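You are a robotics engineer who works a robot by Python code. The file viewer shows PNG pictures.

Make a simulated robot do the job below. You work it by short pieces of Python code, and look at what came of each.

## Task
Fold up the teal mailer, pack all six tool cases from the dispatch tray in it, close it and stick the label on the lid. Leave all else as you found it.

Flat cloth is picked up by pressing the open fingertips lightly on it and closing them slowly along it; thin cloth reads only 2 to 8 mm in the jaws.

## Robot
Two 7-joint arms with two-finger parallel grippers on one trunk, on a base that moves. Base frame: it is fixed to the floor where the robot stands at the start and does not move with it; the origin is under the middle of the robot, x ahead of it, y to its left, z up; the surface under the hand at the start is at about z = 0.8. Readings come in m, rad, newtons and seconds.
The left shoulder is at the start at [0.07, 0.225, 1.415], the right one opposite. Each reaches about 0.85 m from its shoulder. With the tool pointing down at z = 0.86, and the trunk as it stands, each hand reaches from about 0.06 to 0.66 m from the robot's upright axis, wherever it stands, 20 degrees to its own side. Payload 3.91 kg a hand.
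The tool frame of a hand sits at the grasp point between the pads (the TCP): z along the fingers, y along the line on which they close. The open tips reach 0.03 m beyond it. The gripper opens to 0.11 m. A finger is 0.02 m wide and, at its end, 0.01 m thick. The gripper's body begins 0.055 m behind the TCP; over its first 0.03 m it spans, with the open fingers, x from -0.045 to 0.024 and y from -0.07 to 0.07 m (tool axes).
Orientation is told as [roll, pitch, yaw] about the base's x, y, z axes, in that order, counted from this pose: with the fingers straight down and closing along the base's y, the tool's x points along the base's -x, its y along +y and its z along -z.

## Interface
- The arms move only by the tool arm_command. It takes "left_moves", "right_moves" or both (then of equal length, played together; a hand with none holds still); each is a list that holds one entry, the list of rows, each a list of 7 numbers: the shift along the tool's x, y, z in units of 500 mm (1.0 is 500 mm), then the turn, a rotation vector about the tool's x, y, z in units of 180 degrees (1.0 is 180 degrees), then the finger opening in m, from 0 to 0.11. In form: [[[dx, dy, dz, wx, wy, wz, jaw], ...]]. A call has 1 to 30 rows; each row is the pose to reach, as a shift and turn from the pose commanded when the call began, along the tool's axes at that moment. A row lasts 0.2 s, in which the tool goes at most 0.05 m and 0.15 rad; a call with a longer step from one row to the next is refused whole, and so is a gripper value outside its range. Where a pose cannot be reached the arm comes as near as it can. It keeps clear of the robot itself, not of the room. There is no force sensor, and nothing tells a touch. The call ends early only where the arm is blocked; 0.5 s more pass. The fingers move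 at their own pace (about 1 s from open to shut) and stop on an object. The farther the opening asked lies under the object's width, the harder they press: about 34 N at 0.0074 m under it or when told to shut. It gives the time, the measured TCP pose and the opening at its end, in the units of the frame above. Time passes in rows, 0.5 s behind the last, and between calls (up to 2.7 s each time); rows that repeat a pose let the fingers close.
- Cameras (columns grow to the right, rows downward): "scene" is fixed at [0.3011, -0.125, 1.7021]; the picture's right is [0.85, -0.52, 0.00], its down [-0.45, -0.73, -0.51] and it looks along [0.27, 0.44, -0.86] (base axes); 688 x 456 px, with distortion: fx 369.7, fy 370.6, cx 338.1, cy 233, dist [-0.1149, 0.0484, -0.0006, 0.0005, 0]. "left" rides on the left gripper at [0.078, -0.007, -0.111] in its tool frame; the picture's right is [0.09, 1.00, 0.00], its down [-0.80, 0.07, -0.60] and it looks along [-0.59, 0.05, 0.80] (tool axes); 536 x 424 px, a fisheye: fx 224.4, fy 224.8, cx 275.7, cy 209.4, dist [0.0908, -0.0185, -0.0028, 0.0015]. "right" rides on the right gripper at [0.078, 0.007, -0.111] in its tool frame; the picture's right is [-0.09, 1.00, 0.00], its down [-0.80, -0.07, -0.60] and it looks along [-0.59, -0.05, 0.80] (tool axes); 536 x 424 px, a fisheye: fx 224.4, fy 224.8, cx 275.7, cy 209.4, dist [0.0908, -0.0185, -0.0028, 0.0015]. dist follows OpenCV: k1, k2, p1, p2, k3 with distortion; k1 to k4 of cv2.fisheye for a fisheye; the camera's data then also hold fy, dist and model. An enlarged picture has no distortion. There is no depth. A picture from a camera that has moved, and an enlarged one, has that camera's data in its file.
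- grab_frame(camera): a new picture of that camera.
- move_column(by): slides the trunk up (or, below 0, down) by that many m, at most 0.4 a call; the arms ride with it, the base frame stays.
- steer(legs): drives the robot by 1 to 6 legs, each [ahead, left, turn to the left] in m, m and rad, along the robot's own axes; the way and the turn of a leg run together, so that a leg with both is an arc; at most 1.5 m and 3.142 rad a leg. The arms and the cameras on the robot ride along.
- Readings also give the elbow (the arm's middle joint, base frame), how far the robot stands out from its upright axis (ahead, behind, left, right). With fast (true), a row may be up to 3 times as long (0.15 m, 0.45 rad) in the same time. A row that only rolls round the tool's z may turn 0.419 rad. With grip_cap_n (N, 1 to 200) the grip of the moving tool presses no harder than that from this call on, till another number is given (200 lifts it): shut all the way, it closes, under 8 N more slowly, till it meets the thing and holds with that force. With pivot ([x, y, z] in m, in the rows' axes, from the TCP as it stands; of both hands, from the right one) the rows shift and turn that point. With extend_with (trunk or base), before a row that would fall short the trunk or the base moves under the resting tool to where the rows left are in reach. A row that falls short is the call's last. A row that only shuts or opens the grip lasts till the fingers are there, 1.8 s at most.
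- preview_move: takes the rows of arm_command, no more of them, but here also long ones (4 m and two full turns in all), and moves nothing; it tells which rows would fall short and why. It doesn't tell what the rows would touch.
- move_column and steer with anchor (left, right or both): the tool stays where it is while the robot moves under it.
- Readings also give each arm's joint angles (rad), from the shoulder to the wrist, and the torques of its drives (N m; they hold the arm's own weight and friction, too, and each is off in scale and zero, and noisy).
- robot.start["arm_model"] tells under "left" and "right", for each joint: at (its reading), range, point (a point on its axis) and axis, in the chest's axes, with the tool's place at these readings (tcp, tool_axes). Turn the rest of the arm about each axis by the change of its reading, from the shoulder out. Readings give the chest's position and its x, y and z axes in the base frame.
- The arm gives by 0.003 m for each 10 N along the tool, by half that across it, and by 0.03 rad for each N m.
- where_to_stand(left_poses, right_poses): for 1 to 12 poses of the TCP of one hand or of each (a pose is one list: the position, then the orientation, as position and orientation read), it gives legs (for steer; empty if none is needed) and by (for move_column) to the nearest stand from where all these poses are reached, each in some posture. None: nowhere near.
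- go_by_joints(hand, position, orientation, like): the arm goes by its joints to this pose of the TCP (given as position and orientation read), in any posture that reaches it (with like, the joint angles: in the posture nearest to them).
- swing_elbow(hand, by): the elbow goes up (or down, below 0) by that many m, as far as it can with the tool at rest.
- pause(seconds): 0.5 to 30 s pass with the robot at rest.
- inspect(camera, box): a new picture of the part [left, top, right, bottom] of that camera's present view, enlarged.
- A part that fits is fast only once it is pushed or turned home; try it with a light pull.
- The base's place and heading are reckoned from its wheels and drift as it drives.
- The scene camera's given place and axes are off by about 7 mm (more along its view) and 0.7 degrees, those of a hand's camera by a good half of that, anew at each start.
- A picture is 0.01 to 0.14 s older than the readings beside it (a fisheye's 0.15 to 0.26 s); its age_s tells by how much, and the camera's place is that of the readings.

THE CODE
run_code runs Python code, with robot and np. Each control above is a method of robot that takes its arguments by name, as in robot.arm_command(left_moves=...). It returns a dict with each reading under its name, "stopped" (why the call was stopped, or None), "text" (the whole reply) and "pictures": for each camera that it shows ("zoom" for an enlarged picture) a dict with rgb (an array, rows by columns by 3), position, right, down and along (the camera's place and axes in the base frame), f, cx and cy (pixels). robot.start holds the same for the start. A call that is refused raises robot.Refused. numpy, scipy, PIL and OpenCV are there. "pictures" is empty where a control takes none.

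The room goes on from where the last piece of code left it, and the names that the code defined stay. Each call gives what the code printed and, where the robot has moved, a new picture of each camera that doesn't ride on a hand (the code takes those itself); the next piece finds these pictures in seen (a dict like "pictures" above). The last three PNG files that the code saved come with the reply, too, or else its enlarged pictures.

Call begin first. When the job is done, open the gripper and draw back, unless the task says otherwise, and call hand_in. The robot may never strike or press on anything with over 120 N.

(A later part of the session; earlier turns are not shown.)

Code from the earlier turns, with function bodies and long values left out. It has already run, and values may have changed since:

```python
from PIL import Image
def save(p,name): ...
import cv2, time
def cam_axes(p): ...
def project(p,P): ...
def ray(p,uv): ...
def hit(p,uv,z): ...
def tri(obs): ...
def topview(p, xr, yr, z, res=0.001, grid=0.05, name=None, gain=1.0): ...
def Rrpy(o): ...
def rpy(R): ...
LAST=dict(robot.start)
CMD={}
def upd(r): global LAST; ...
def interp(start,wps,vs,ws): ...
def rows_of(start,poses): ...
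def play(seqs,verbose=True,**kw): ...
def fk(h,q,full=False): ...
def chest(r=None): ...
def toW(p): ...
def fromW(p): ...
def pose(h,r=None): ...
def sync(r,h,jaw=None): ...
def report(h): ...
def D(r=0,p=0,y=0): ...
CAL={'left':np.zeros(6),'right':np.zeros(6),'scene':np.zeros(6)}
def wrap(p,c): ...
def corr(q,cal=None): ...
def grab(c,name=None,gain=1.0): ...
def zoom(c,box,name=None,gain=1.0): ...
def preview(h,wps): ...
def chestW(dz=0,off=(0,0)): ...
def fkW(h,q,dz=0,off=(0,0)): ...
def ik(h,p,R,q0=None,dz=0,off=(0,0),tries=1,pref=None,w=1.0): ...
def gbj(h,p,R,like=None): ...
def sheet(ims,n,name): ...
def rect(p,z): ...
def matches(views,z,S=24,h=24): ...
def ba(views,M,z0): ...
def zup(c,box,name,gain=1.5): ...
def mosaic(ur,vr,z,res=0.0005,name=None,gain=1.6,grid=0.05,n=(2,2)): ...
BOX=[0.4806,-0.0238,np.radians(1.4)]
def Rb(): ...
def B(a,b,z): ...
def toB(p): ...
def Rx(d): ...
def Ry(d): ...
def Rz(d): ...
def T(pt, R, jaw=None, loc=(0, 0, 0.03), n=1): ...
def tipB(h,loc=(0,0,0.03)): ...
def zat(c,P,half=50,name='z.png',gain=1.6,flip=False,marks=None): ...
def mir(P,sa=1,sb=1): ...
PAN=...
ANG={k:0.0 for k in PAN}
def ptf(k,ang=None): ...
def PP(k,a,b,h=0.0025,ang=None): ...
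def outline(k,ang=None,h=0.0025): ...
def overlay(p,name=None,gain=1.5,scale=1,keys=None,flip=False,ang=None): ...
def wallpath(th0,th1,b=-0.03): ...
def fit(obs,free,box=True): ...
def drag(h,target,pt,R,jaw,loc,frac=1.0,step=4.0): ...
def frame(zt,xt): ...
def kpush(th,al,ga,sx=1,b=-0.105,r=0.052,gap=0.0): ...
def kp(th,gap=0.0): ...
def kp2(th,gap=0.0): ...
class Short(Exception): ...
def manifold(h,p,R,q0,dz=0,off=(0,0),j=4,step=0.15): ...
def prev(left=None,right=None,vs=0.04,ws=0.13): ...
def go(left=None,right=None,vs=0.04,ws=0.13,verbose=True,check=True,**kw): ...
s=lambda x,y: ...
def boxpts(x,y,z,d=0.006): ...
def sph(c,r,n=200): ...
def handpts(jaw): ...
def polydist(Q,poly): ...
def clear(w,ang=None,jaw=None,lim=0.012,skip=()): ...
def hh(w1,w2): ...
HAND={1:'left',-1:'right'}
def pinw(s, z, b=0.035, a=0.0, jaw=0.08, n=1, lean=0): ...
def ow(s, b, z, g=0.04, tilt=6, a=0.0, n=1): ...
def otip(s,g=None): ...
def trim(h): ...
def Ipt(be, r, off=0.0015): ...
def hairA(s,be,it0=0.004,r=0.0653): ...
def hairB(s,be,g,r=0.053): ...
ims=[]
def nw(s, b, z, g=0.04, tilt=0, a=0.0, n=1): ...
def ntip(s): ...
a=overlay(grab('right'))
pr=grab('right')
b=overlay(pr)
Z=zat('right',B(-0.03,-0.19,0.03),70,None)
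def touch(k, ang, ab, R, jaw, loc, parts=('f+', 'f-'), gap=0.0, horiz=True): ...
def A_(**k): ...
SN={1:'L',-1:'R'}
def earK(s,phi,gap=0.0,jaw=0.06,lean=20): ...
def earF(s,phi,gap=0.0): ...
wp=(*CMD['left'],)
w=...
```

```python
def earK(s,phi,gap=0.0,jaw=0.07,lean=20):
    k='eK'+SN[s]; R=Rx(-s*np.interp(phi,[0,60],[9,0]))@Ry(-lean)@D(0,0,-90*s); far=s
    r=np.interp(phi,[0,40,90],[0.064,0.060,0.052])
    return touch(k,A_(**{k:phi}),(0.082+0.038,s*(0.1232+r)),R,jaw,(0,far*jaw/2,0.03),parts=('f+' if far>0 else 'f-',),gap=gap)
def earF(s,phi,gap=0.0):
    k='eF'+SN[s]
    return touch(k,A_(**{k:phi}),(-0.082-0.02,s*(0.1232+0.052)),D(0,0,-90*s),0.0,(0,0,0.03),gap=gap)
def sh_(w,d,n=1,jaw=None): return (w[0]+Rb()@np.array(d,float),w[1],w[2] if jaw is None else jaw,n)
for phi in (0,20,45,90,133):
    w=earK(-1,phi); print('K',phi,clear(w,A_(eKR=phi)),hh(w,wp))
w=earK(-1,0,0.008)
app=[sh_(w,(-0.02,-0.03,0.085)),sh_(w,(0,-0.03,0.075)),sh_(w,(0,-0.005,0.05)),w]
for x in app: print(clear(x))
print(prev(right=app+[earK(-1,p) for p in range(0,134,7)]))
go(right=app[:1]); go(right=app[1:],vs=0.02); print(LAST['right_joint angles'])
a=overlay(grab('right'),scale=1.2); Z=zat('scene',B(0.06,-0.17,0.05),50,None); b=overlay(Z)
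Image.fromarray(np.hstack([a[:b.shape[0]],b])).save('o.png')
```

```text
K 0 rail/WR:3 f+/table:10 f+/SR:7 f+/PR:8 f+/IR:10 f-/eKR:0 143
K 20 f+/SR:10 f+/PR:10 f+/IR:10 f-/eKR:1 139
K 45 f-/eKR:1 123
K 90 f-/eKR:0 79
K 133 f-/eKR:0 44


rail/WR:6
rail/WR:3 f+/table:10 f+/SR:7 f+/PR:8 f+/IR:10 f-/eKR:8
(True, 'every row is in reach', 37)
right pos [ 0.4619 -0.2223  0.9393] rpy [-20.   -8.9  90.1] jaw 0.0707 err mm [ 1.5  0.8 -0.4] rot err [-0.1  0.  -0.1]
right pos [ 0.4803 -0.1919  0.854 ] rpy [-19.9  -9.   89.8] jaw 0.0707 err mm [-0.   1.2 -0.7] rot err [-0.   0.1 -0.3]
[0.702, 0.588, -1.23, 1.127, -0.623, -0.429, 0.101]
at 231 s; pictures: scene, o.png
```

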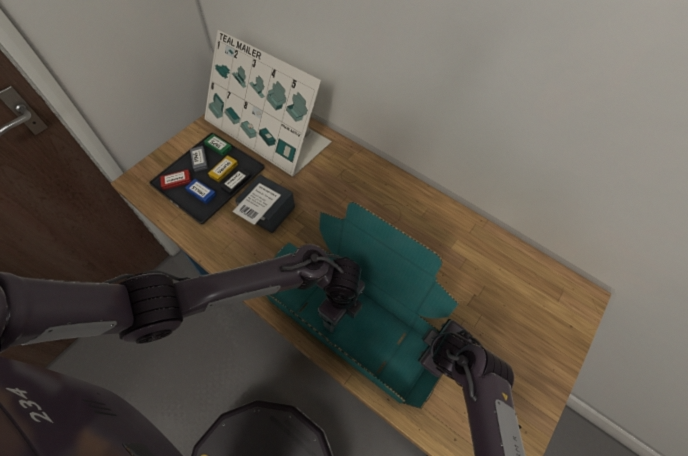

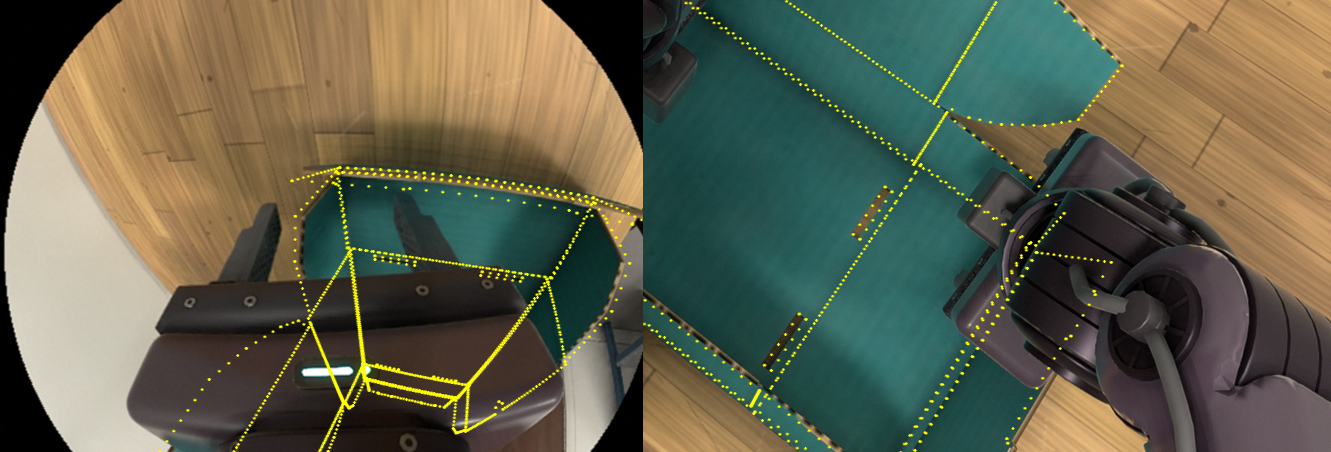

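```python
go(right=[earK(-1,p) for p in range(0,71,7)]); ANG['eKR']=70
a=overlay(grab('right')); b=overlay(grab('left'))
go(right=[earK(-1,p) for p in list(range(77,134,7))+[135]]); ANG['eKR']=133
c=overlay(grab('right')); d=overlay(grab('left'))
sheet([a,b,c,d],2,'o.png')
```

```text
right pos [ 0.4116 -0.1583  0.8615] rpy [-20.2   0.1  89.8] jaw 0.0707 err mm [-0.8  1.2 -0.8] rot err [-0.1 -0.2 -0.4]
right pos [ 0.4121 -0.0982  0.8601] rpy [-20.3   0.1  89.7] jaw 0.0706 err mm [ 0.2  2.2 -0.2] rot err [-0.1 -0.3 -0.5]
at 237 s; pictures: scene, o.png
```

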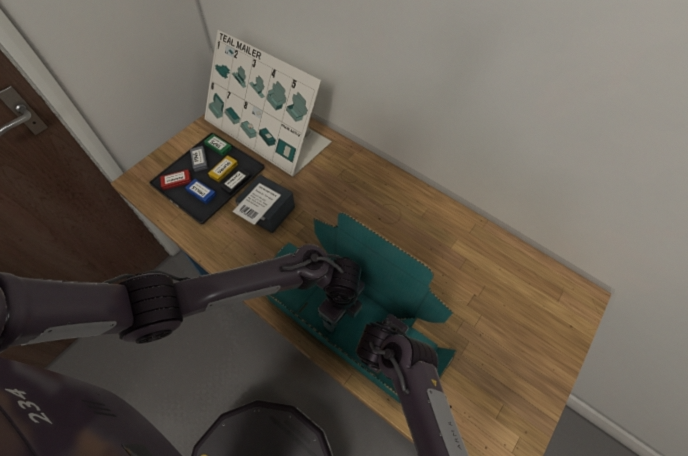

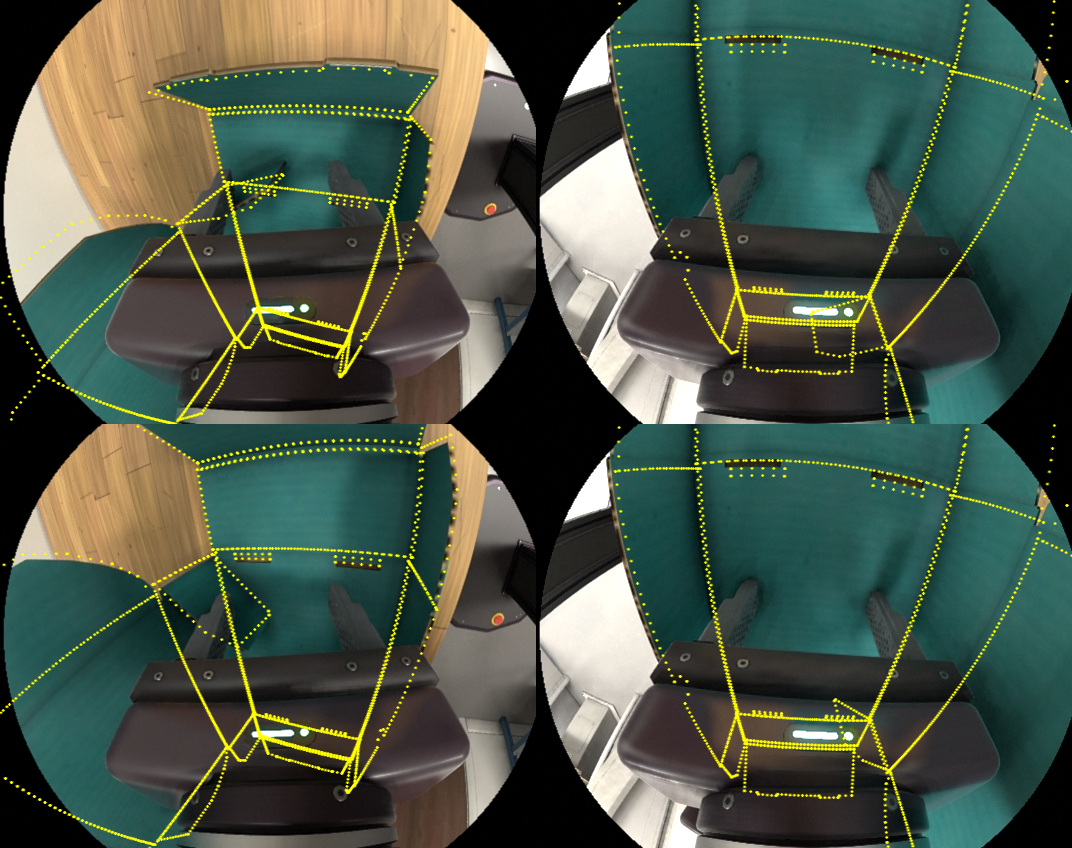

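```python
def slots_in(p,R=0.014):
    out=[]
    for sa in (1,-1):
        for sb in (1,-1):
            c=np.array([sa*.0433,sb*.1195]); res=0.0004
            A,Bb=np.meshgrid(np.arange(-0.0165-R,0.0165+R,res),np.arange(-R,R,res),indexing='ij')
            P=np.array([BOX[0],BOX[1],0.8])+np.c_[A.ravel()+c[0],Bb.ravel()+c[1],np.full(A.size,0.003)]@Rb().T
            if ((P-p['position'])@p['along']).min()<0.01: continue
            uv=project(p,P).astype(np.float32); H,W=p['rgb'].shape[:2]
            im=cv2.remap(p['rgb'],uv[:,0].reshape(A.shape),uv[:,1].reshape(A.shape),cv2.INTER_LINEAR).astype(float)
            t=im[...,1]-im[...,0]; ref=np.percentile(t,60)
            if ref<8: continue
            m=(t<0.5*ref).astype(np.uint8); n,lab,st,ce=cv2.connectedComponentsWithStats(m)
            for i in range(1,n):
                w,h=st[i,2]*res,st[i,3]*res
                if 0.029<h<0.038 and 0.002<w<0.009 and st[i,0]>0 and st[i,1]>0 and st[i,0]+st[i,2]<m.shape[1] and st[i,1]+st[i,3]<m.shape[0]:
                    X=B(c[0]+A[0,0]+(st[i,1]+(st[i,3]-1)/2)*res,c[1]+Bb[0,0]+ce[i,0]*res,0.003)
                    out.append((p,('base',c[0],c[1],0.003),project(p,X)[0]))
    return out
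def locate(ps,apply=True):
    obs=sum([slots_in(p) for p in ps],[])
    print([(o[0]['cam'],(1000*(toB(hit(o[0],o[2],0.803)[0])[:2]-o[1][1:3])).round(1).tolist()) for o in obs])
    if len(obs)>=2 and apply: fit(obs,[])
go(right=[earK(-1,p) for p in range(126,62,-9)]); robot.pause(seconds=0.5)
pr=grab('right'); pl=grab('left'); locate([pr,pl]); ANG['eKR']=88
Z=zat('right',B(0.045,-0.125,0.03),60,None); a=overlay(Z,gain=2.2)
Z=zat('scene',B(0.06,-0.13,0.05),50,None); b=overlay(Z)
Image.fromarray(np.hstack([a[:b.shape[0]],b])).save('o.png')
```

```text
right pos [ 0.4166 -0.1653  0.8611] rpy [-20.1   0.   90.1] jaw 0.0704 err mm [ 0.5  0.8 -0.9] rot err [ 0.  -0.1 -0.1]
[('right', [-1.5, 1.7]), ('left', [-1.7, 4.7]), ('left', [-3.1, 5.4])]
BOX 0.4123 0.0006 0.34 {} res [2.1 0.6 1.7]
at 239 s; pictures: scene, o.png
```

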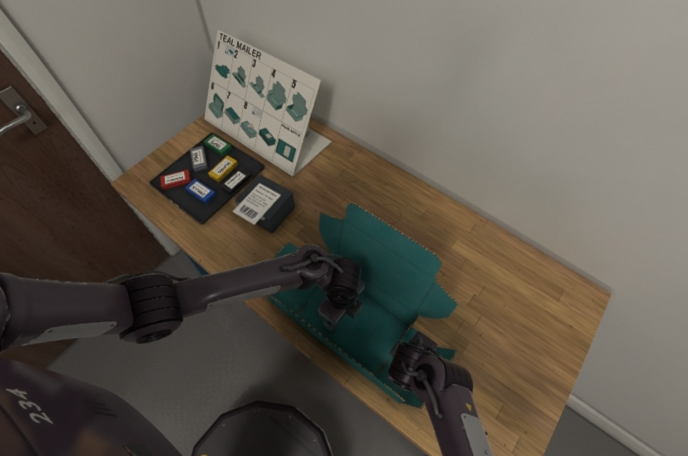

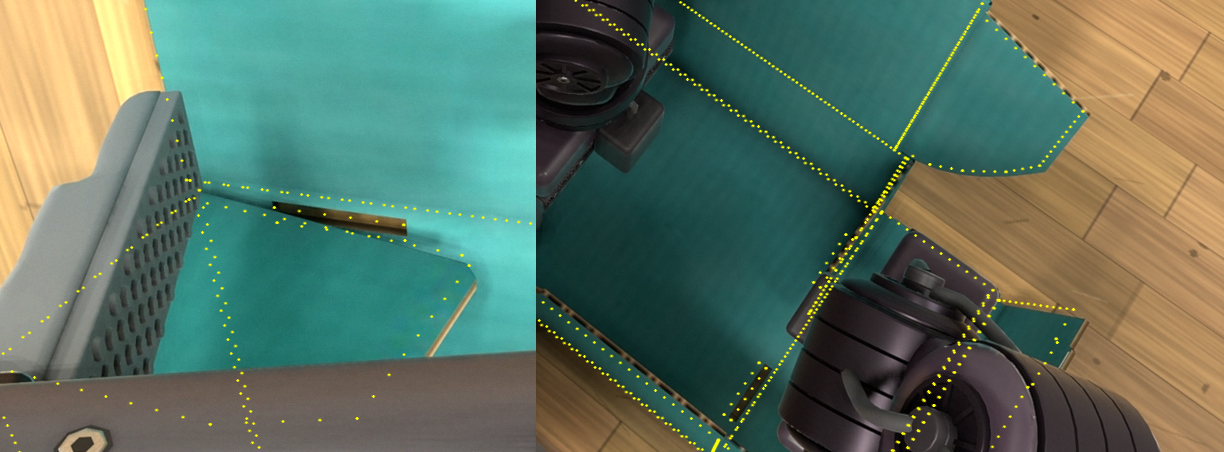

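```python
CAL['scene'][:3]+=np.array([-0.0012,0.0035,0]); ANG['eKR']=89
p,R=pose('right'); w=earF(-1,0,0.01)
path=[(p+[-0.015,-0.015,0.075],None,None),sh_(w,(0.03,0,0.085)),sh_(w,(0,0,0.07)),w]
for x in interp(CMD['right'],path,0.03,0.2): print(clear(x),end=' | ')
go(right=path[:3]); go(right=path[3:],vs=0.025)
go(right=[earF(-1,p) for p in list(range(0,134,7))+[135]]); ANG['eFR']=133; a=overlay(grab('right'))
go(right=[earF(-1,p) for p in range(126,62,-9)]); robot.pause(seconds=0.5); ANG['eFR']=89
w=earF(-1,63); go(right=[sh_(w,(0,0,0.075))]); pr=grab('right')
sheet([a,overlay(pr)],2,'o.png'); print(LAST['right_joint angles'])
Z=zat('right',B(0,-0.125,0.03),90,None); overlay(Z,'z1.png',gain=1.8);
```

```text
|  |  |  |  |  |  |  |  | f-/eFR:10 | f-/eFR:10 | right pos [ 0.3005 -0.1737  0.918 ] rpy [ 0.  -0.2 89.8] jaw 0.0 err mm [-1.2  1.6 -3.2] rot err [ 0.2  0.  -0.6]
right pos [ 0.3003 -0.1728  0.8499] rpy [ 0.1 -0.2 90. ] jaw 0.0 err mm [-1.4  2.5 -1.3] rot err [ 0.2  0.1 -0.4]
right pos [ 0.3793 -0.0985  0.8518] rpy [ 0.1  0.2 90.1] jaw 0.0 err mm [ 0.   0.3 -1.4] rot err [-0.2  0.1 -0.2]
right pos [ 0.3674 -0.1608  0.8526] rpy [-0.1 -0.2 90. ] jaw 0.0 err mm [-1.   1.6 -1. ] rot err [ 0.2 -0.1 -0.3]
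right pos [ 0.3694 -0.162   0.9243] rpy [-0.2 -0.2 90. ] jaw 0.0 err mm [ 1.   0.4 -4.3] rot err [ 0.2 -0.2 -0.4]
[0.803, 0.607, -1.234, 1.459, -1.325, -0.585, 0.663]
at 249 s; pictures: scene, o.png, z1.png
```

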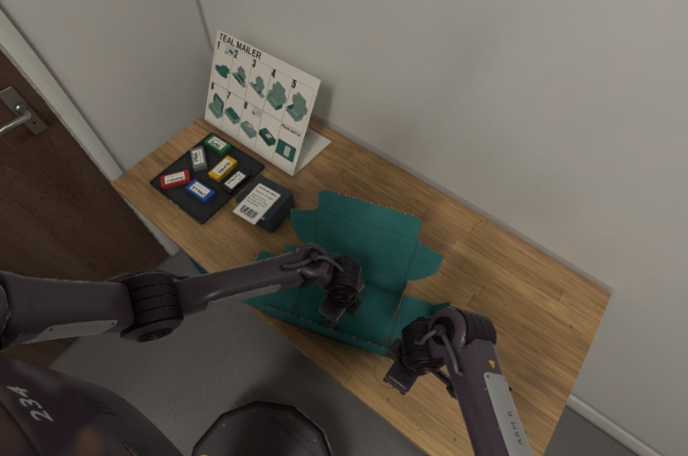

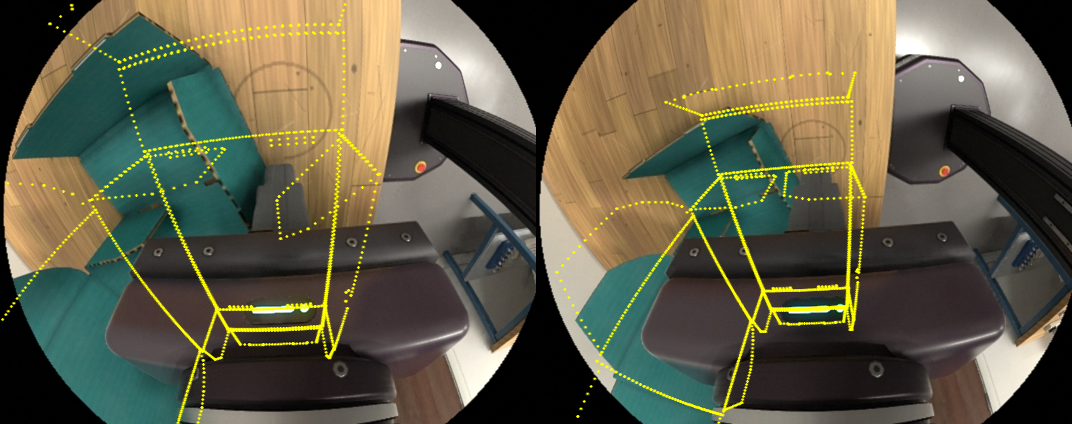

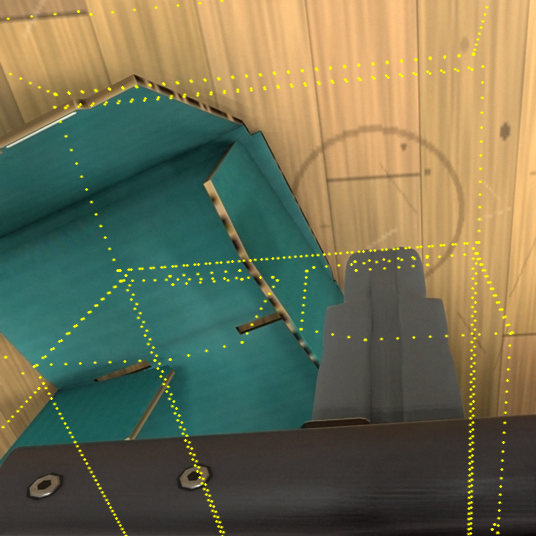

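```python
print(tipB('left'),np.degrees(rpy(pose('left')[1])))
go(right=[([0.33,-0.26,0.95],D(0,-10,60),0.05)])
Z=zoom('scene',[230,180,470,400],'z1.png',1.7)
pl=grab('left','l.png',1.5); pr=grab('right','r.png',1.5)
```

```text
[0.0036 0.0327 0.002 ] [  0.1146   0.2292 -89.8398]
right pos [ 0.3278 -0.2596  0.9489] rpy [  0.3 -10.   60. ] jaw 0.0497 err mm [-2.2  0.4 -1.1] rot err [0.2 0.2 0. ]
at 251 s; pictures: scene, z1.png, l.png, r.png
```

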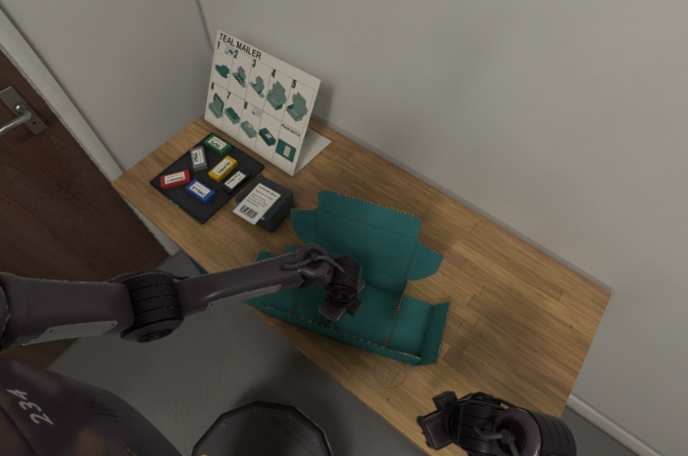

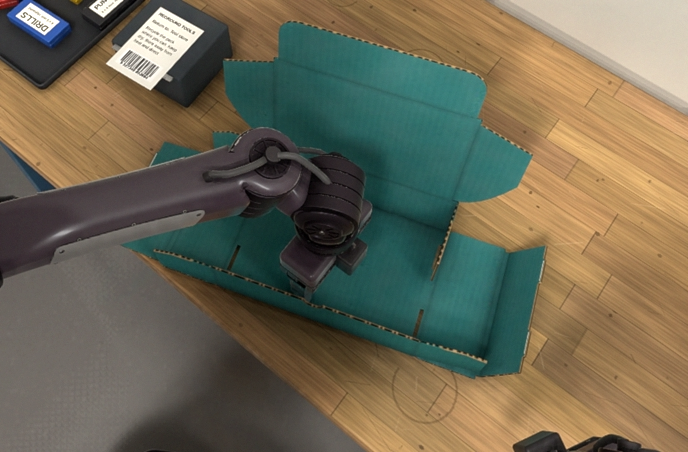

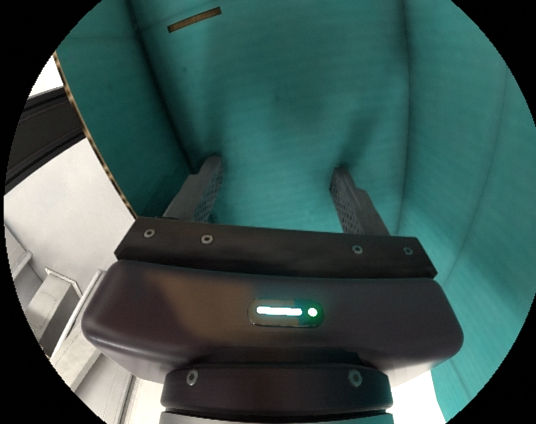

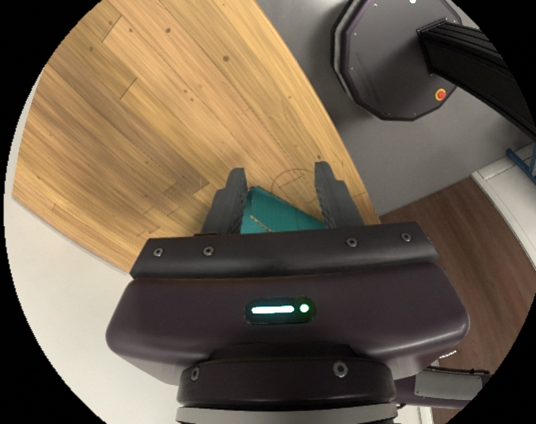

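```python
BOX[:]=[0.44,0.02,np.radians(22)]; ANG['eFR']=5; ANG['F']=92
fit([(Z,('base',-.0433,-.1195),(419,323)),(Z,('base',-.0433,.1195),(235,258)),(pl,('base',-.0433,.1195),(195,20)),(Z,('SR',.083,-.1265),(453,231)),(Z,('IR',.076,-.2705),(546,247)),(Z,('IR',-.076,-.2705),(523,373)),
     (Z,('WL',.284,.1765),(225,60)),(Z,('WR',.284,-.1765),(532,153)),(Z,('eFR',-.136,-.2),(487,361)),(Z,('eFL',-.136,.2),(153,251)),(Z,('F',-.1525,-.1232),(421,340)),(Z,('eKR',.136,-.2),(434,276))],['K','F','eFR','IR','eKR'])
overlay(Z,'o.png',scale=1.6)
zat('scene',B(-0.08,-0.19,0.02),22,'z1.png',2.0);
```

```text
BOX 0.4348 0.0332 18.1 {'K': 81.8, 'F': 90.4, 'eFR': 6.6, 'IR': 27.2, 'eKR': 91.9} res [ 1.2  1.2  0.9  2.9  1.6  3.7  3.4  4.9  0.4  2.5  1.5 15.5]
at 251 s; pictures: o.png, z1.png
```

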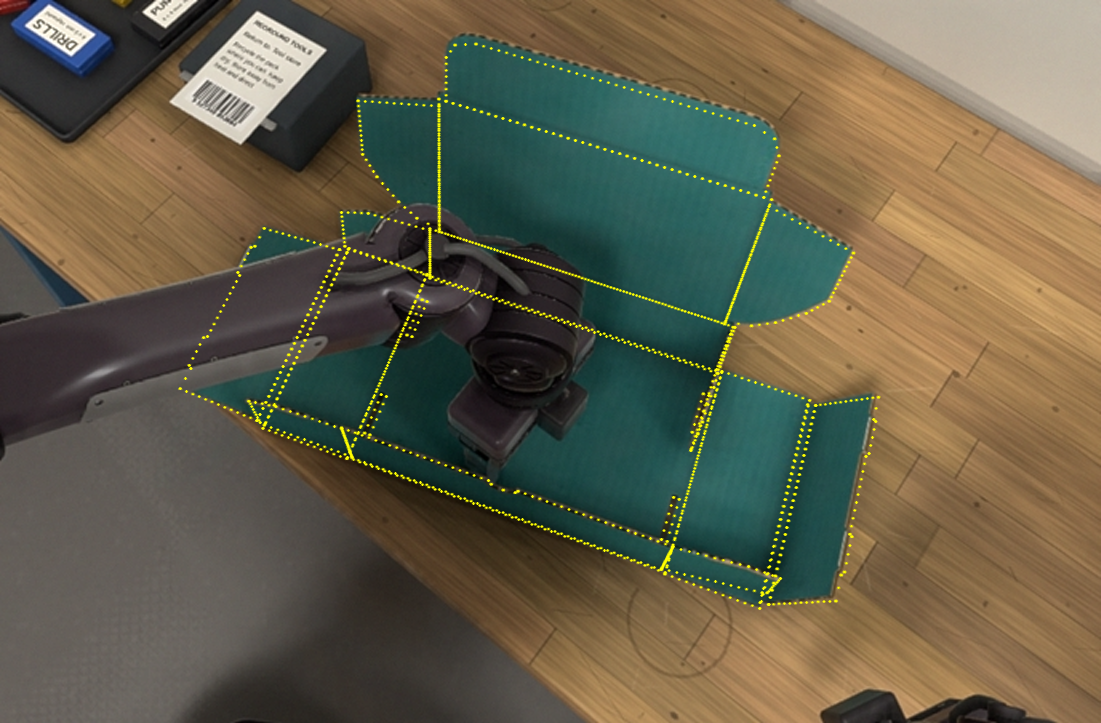

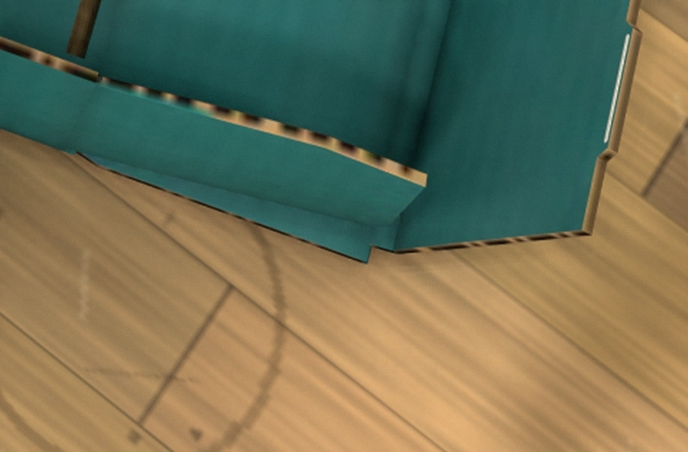

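```python
ANG['PR']=ANG['IR']=30
def square(h,target,bg=0.04,yaw=None,then=True):
    s=1 if h=='left' else -1; Rg_=D(0,0,-90*s if yaw is None else yaw); b=s*bg
    go(**{h:[T((-0.082,b,0.09),Rg_,0.04)]},verbose=False)
    go(**{h:[T((-0.082,b,0.035),Rg_,0.04)]},vs=0.025,verbose=False)
    go(**{h:[T((-0.082,b,0.035),Rg_,0.012,n=3),(None,None,0.0,5)]},grip_cap_n=20)
    drag(h,target,(-0.082,b,0.0355),Rg_,0.0,(0,0,0.03),1.0,step=3)
    go(**{h:[(None,None,0.04,4),T((-0.082,b,0.09),Rg_,0.04)]},verbose=False)
p,R=pose('left'); go(left=[(p+[0,0,0.085],None,None)])
square('left',[0.415,0.0,0.0])
go(left=[pinw(1,0.09,b=0.02)]); go(left=[pinw(1,0.012,b=0.02),pinw(1,-0.005,b=0.02,n=3)],vs=0.03)
w=earF(-1,6,0.012); go(right=[sh_(w,(0,0,0.07))]); 
pl=grab('left'); pr=grab('right'); Zs=zoom('scene',[260,240,470,420]); locate([pl,pr]); locate([Zs],False); print(tipB('left'))
sheet([overlay(pl),overlay(pr)],2,'o.png')
```

```text
left pos [0.4145 0.0341 0.915 ] rpy [ -0.2   0.  -90.1] jaw 0.0799 err mm [-1.1  1.  -2. ] rot err [-0.   0.2 -0.3]
left pos [0.3456 0.0454 0.8639] rpy [ -0.1   0.3 -72.1] jaw 0.0026 err mm [ 1.2 -0.3 -1.1] rot err [ 0.3  0.2 -0.2]
left pos [0.3326 0.0399 0.8651] rpy [ -0.2   0.  -89.7] jaw 0.0026 err mm [-0.4 -0.1 -0.4] rot err [-0.   0.2  0.3]
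left pos [0.4159 0.0199 0.9185] rpy [ -0.4   0.3 -90.4] jaw 0.0797 err mm [ 0.9 -0.1 -1.5] rot err [ 0.3  0.4 -0.4]
left pos [0.4144 0.0207 0.8323] rpy [  0.    0.2 -90.2] jaw 0.0794 err mm [-0.6  0.7  7.3] rot err [ 0.2 -0.  -0.2]
right pos [ 0.31   -0.1753  0.9191] rpy [-0.1  0.1 89.8] jaw 0.0001 err mm [ 0.2  2.7 -2.1] rot err [-0.1 -0.1 -0.2]
[('left', [-3.5, 0.9]), ('left', [-3.7, 0.5]), ('right', [1.1, -2.6]), ('right', [1.3, -3.1])]
BOX 0.414 -0.0009 1.11 {} res [0.9 2.3 2.3 1.2]
[('scene', [0.7, 3.2]), ('scene', [-2.1, 2.9])]
[0.0008 0.0215 0.0022]
at 266 s; pictures: scene, o.png
```

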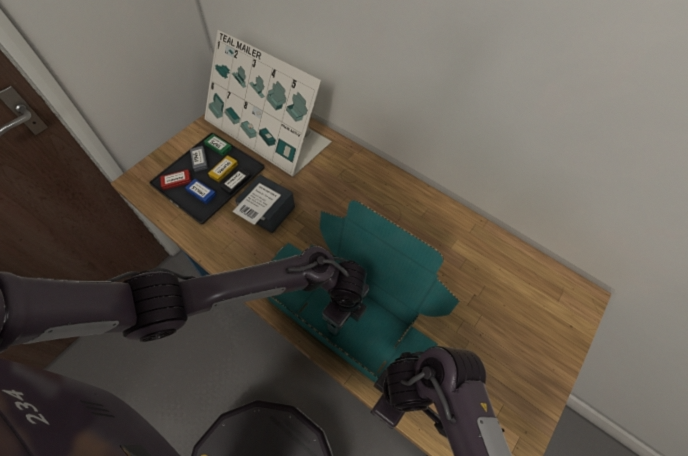

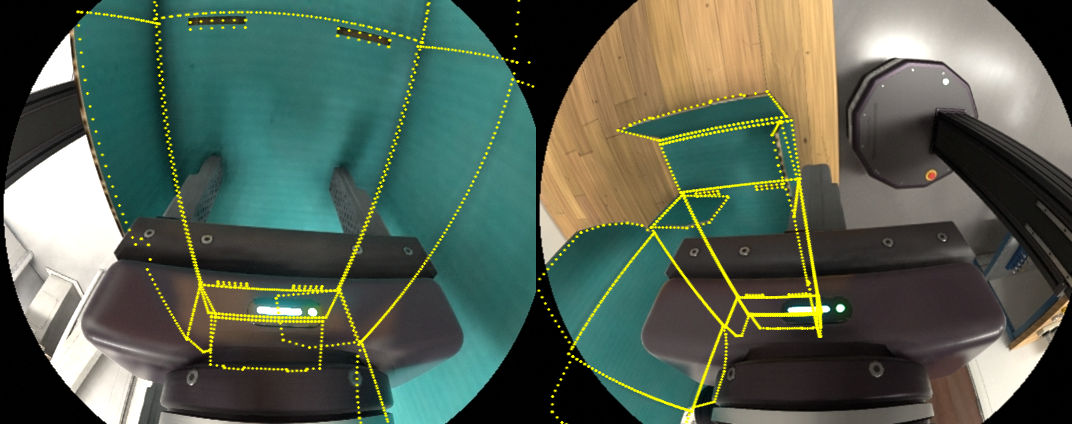

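```python
CAL['scene'][:3]-=np.array([0,0.002,0]); ANG['F']=89
def earF(s,phi,gap=0.0):
    k='eF'+SN[s]
    return touch(k,A_(**{k:phi}),(-0.082-0.016,s*(0.1232+0.054)),Ry(-np.interp(phi,[0,60,100],[8,8,0]))@D(0,0,-90*s),0.0,(0,0,0.03),gap=gap)
go(right=[earF(-1,8,0.01)],vs=0.02)
go(right=[earF(-1,p) for p in range(8,37,4)]); ANG['eFR']=36
pl=grab('left'); pr=grab('right'); locate([pl],False); print(tipB('left'),LAST['right_grip_width'])
sheet([overlay(pl),overlay(pr)],2,'o.png')
```

```text
right pos [ 0.3151 -0.181   0.8474] rpy [-8.  -0.3 91. ] jaw 0.0001 err mm [0.6 1.9 0.3] rot err [ 0.3 -0.  -0.1]
right pos [ 0.3481 -0.1787  0.8462] rpy [-7.9 -0.3 91.2] jaw 0.0001 err mm [-1.1  0.1 -1.3] rot err [0.3 0.1 0. ]
[('left', [-0.1, 0.8]), ('left', [-0.5, 2.0])]
[0.0013 0.0214 0.0022] 0.0001
at 269 s; pictures: scene, o.png
```

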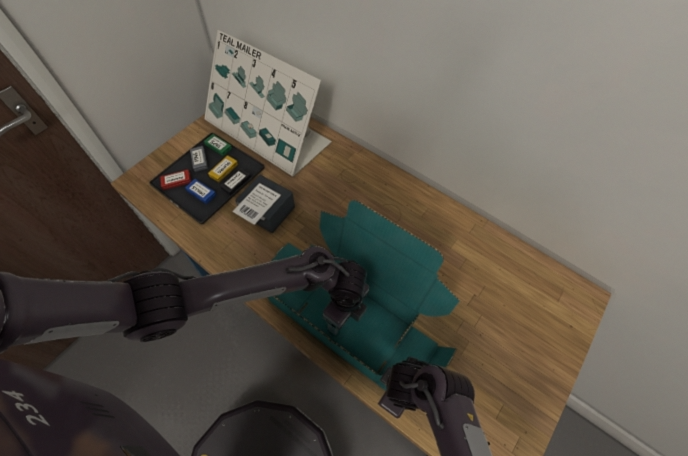

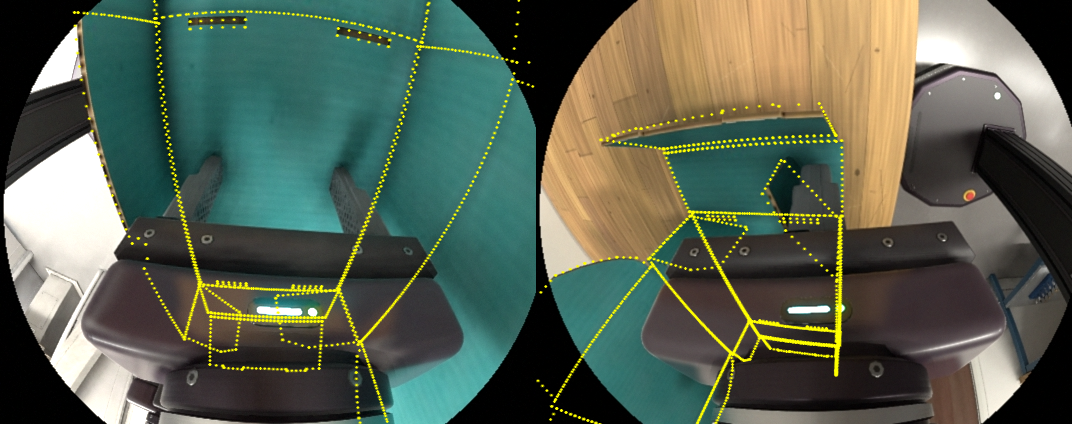

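```python
wp=(*CMD['left'],); print(hh(earF(-1,135),wp))
go(right=[earF(-1,p) for p in list(range(42,134,7))+[136]]); ANG['eFR']=133; a=overlay(grab('right'))
go(right=[earF(-1,p) for p in range(126,62,-9)]); robot.pause(seconds=0.5); ANG['eFR']=89
w=earF(-1,63); go(right=[sh_(w,(0,0,0.08)),ow(-1,0.2,0.10,g=0.03,tilt=0)]); pr=grab('right'); pl=grab('left'); locate([pl,pr],False)
sheet([a,overlay(pr)],2,'o.png'); print(LAST['right_joint angles'])
Z=zat('right',B(0,-0.15,0.03),90,None); overlay(Z,'z1.png',gain=1.8);
```

```text
23
right pos [ 0.3862 -0.0976  0.8469] rpy [-0.1 -0.1 90.9] jaw 0.0001 err mm [ 1.6  1.2 -1. ] rot err [ 0.1 -0.1 -0.2]
right pos [ 0.3721 -0.1626  0.8456] rpy [-7.4  0.1 91. ] jaw 0.0001 err mm [ 0.   0.8 -2.2] rot err [-0.1  0.  -0.1]
right pos [ 0.4185 -0.1858  0.929 ] rpy [ 0.5 -0.1  0.8] jaw 0.03 err mm [ 0.9  0.  -1. ] rot err [ 0.5 -0.  -0.3]
[('left', [1.3, 0.6]), ('left', [0.1, 1.0])]
[0.798, 0.545, -1.073, 1.25, -1.361, -0.607, 2.025]
at 279 s; pictures: scene, o.png, z1.png
```

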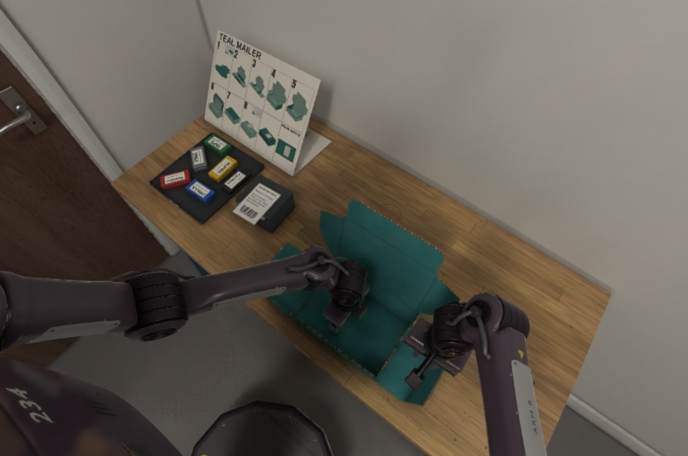

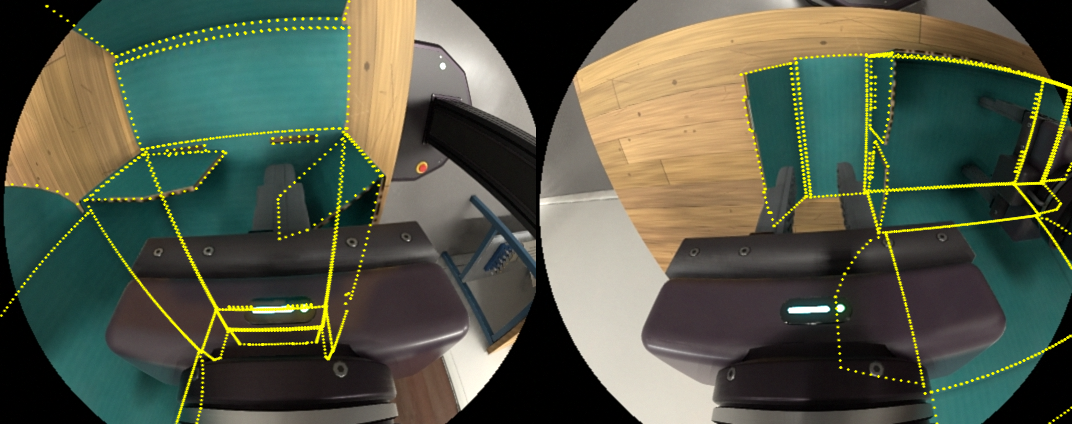

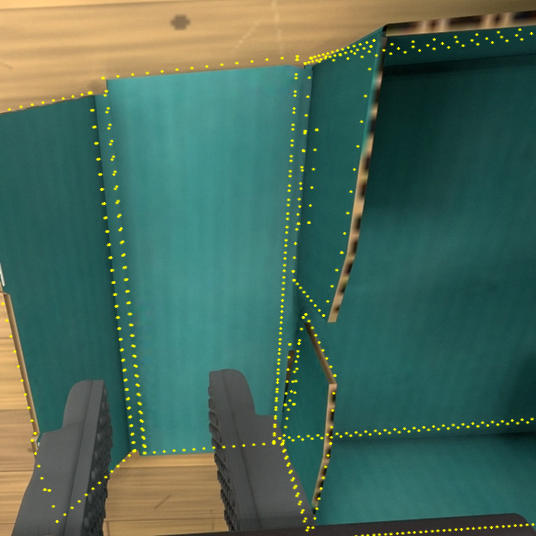

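```python
ANG['eFR']=91; ANG['eKR']=90
def cw(s,b,z,n=1,a=0.0): return T((a,s*b,z),D(),0.0,(0,-s*0.01,0.03),n)
def hairC(s,be):
    b1,z1=Ipt(be,0.066); b2,z2=Ipt(be,0.053); f=np.clip((be-60)/25,0,1)
    return cw(s,b1*(1-f)+b2*f,(z1-0.012)*(1-f)+z2*f)
go(right=[cw(-1,0.25,0.10,3),cw(-1,0.25,0.045)]); trim('right')
go(right=[hairC(-1,b) for b in list(np.arange(56,182,5))+[184,184]]); print(tipB('right'))
ANG['PR']=ANG['IR']=91; a=overlay(grab('right'))
go(right=[hairC(-1,b) for b in np.arange(175,99,-8)]+[cw(-1,0.215,0.06)]); robot.pause(seconds=0.5)
ANG['PR']=ANG['IR']=56; pr=grab('right'); sheet([a,overlay(pr)],2,'o.png')
```

```text
right pos [ 0.4178 -0.2611  0.8741] rpy [0.  0.  0.9] jaw 0.0001 err mm [-1.3 -0.3 -0.9] rot err [ 0.   0.  -0.3]
right pos [ 0.418  -0.1525  0.837 ] rpy [ 0.1 -0.2  1.2] jaw 0.0001 err mm [1.  2.7 0.7] rot err [ 0.1 -0.2  0.1]
[ 0.0012 -0.1516  0.007 ]
right pos [ 0.4193 -0.2256  0.8903] rpy [0.3 0.1 1.3] jaw 0.0001 err mm [0.9 0.2 0.3] rot err [0.3 0.1 0.1]
at 289 s; pictures: scene, o.png
```

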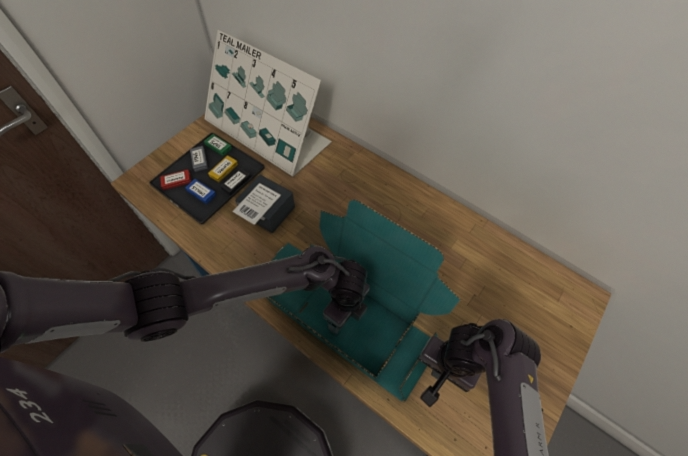

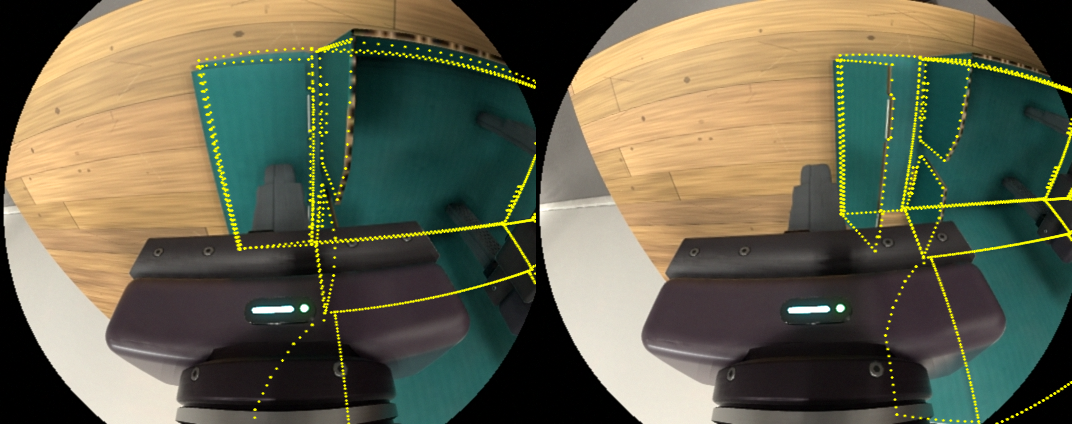

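```python
ANG['PR']=ANG['IR']=55
def corners(s,th):
    n=SN[s]; a=A_(**{'S'+n:th})
    c1=PP('S'+n,0,s*0.1975,0,a); c2=PP('I'+n,0,s*0.2045,0,a); c3=PP('P'+n,0,s*0.2045,0,a); c4=PP('P'+n,0,s*0.1975,0,a)
    C=np.array([c1,c4,c3,c2]); C[:,1]*=s; return C[:,1:]
for th in (0,20,40,60,90): print(th,corners(-1,th).ravel())
kw=dict(g=0.108,tilt=1.5)
go(left=[pinw(1,0.012,b=0.02,n=2),pinw(1,0.012,b=0.068),pinw(1,-0.005,b=0.068,n=3)],right=[cw(-1,0.215,0.10),ow(-1,0.213,0.10,n=5,**kw)])
print(hh(ow(-1,0.128,0.05,**kw),CMD['left']),clear(ow(-1,0.21,0.002,**kw)))
go(right=[ow(-1,0.213,0.012,**kw)],vs=0.03); trim('right')
go(right=[ow(-1,0.210,0.0005,n=2,**kw)]); print(otip(-1))
pl=grab('left'); pr=grab('right'); locate([pl,pr],False)
Z=zat('right',B(0,-0.2,0),35,None); sheet([overlay(pr,scale=536/424)[:536,:536],overlay(Z,gain=1.8)],2,'o.png')
```

```text
0 [0.1975 0.     0.1985 0.0005 0.2025 0.0063 0.2027 0.0074]
20 [0.1936 0.0244 0.1944 0.0252 0.1962 0.032  0.196  0.0331]
40 [0.1817 0.0459 0.1821 0.047  0.1815 0.054  0.1809 0.0549]
60 [0.1631 0.0621 0.1631 0.0633 0.1602 0.0696 0.1593 0.0703]
90 [0.1278 0.0723 0.1272 0.0733 0.1215 0.0773 0.1203 0.0774]
left pos [0.4119 0.0669 0.8323] rpy [  0.    0.3 -89.2] jaw 0.0794 err mm [-0.8 -0.2  7.3] rot err [ 0.3  0.  -0.3]
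right pos [ 0.4172 -0.16    0.9304] rpy [ 1.6 -0.2  1.1] jaw 0.1077 err mm [ 0.1  0.7 -1. ] rot err [ 0.1 -0.2 -0. ]
29 f+/table:5 f+/base:2 f-/table:2 f-/PR:8 f-/IR:8
right pos [ 0.4178 -0.1609  0.8416] rpy [1.5 0.1 1.3] jaw 0.1077 err mm [ 0.7 -0.3 -1.8] rot err [0.  0.1 0.2]
right pos [ 0.4176 -0.1558  0.8335] rpy [ 1.5 -0.1  1.3] jaw 0.1077 err mm [0.5 1.8 1.6] rot err [ 0.  -0.1  0.2]
[0.0008 0.208  0.0021]
[('left', [0.3, 1.4]), ('left', [-0.1, 2.2])]
at 293 s; pictures: scene, o.png
```

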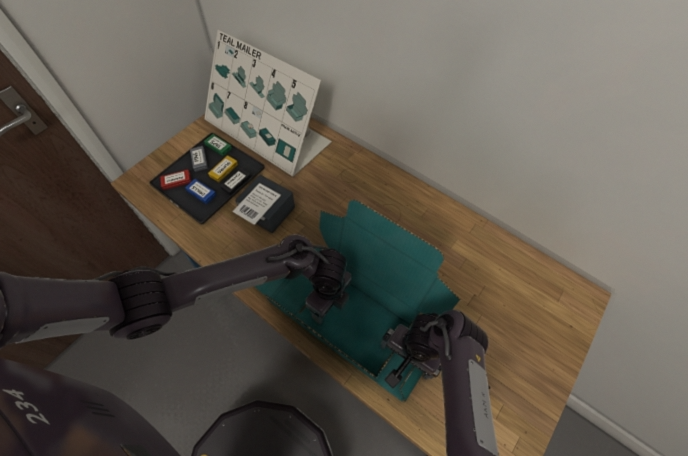

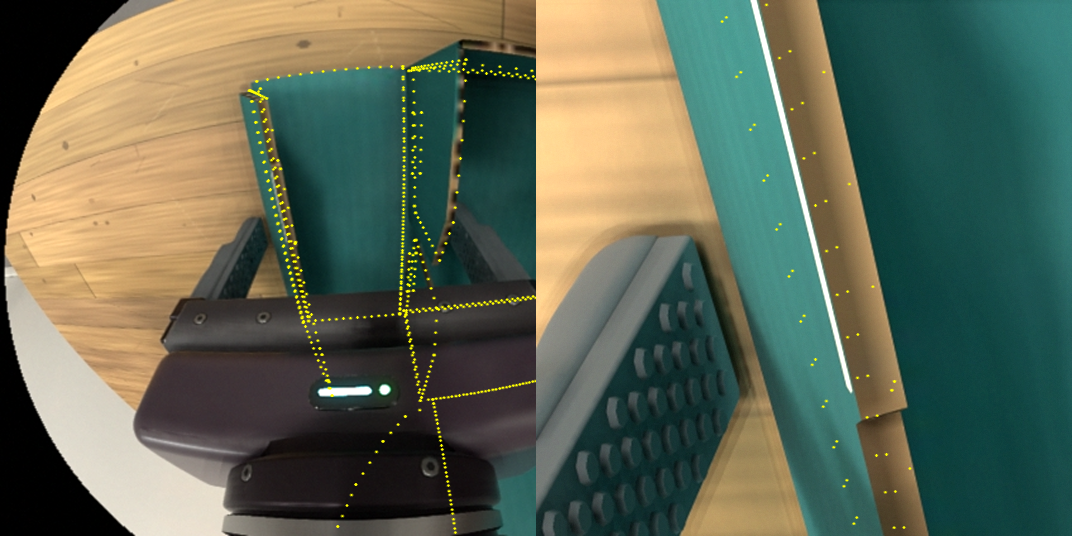

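```python
BOX[1]-=0.002
def sideA(s,th,it=0.004,drop=0.0065):
    C=corners(s,th); b=C[:,0].max(); z=C[3,1]-drop; t=np.radians(th)
    return ow(s,b-it*np.cos(t),z-it*np.sin(t),**kw)
for b in (0.203,0.1995):
    go(right=[ow(-1,b,0.0,n=2,**kw)],verbose=False,check=False); print(otip(-1),LAST['right_grip_width'])
ims=[]
for rng in ((0,3,7,11,15),(19,23,27,31),(35,39,43)):
    go(right=[sideA(-1,b) for b in rng],verbose=False,check=False); t=otip(-1); print(rng[-1],t,corners(-1,rng[-1])[3],LAST['right_grip_width'],tipB('left'))
    ANG['SR']=rng[-1]; ims.append(overlay(grab('right'))[:300,60:500])
sheet(ims,3,'o.png')
```

```text
[0.0012 0.202  0.0015] 0.108
[0.0011 0.202  0.0015] 0.1085
15 [0.0002 0.1984 0.0215] [0.1985 0.0269] 0.1086 [-0.0007  0.0698  0.0023]
31 [0.0006 0.1908 0.0384] [0.1886 0.0458] 0.1087 [-0.0007  0.0699  0.0023]
43 [0.0008 0.1821 0.0508] [0.178  0.0577] 0.1086 [-0.0007  0.0699  0.0023]
at 298 s; pictures: scene, o.png
```

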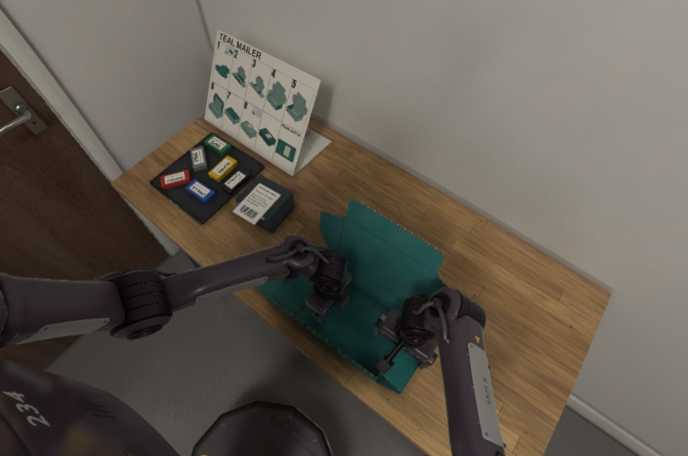

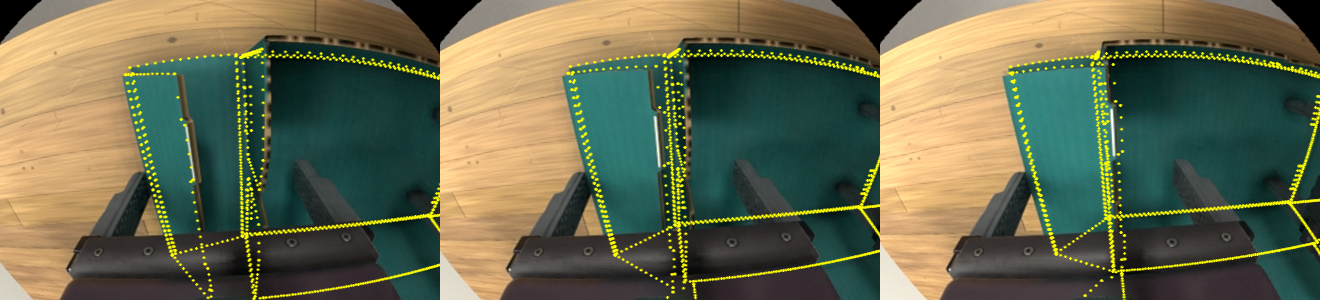

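```python
def sideB(s,th):
    C=corners(s,th); it=np.interp(th,[48,72],[0.004,0.0]); t=np.radians(th)
    z=C[3,1]-np.interp(th,[48,72],[0.0065,0.018])
    b=C[:,0].max()
    return ow(s,b-it*np.cos(t),z-it*np.sin(t),**kw)
ims=[]
for rng in ((46,50,54,58,62,66,70),(74,78,82,86,89,89)):
    go(right=[sideB(-1,b) for b in rng],verbose=False); t=otip(-1); print(rng[-1],t,corners(-1,rng[-1])[0],LAST['right_grip_width'],tipB('left'))
    ANG['SR']=rng[-1]; ims.append(overlay(grab('right'),scale=1.4))
sheet(ims,2,'o.png')
Z=zat('scene',B(0.0,-0.1,0.05),55,None); overlay(Z,'z1.png');
```

```text
70 [0.0009 0.1517 0.0614] [0.152  0.0675] 0.1078 [-0.0007  0.0699  0.0023]
89 [0.0018 0.1278 0.0615] [0.129  0.0722] 0.1078 [-0.0006  0.07    0.0023]
at 301 s; pictures: scene, o.png, z1.png
```

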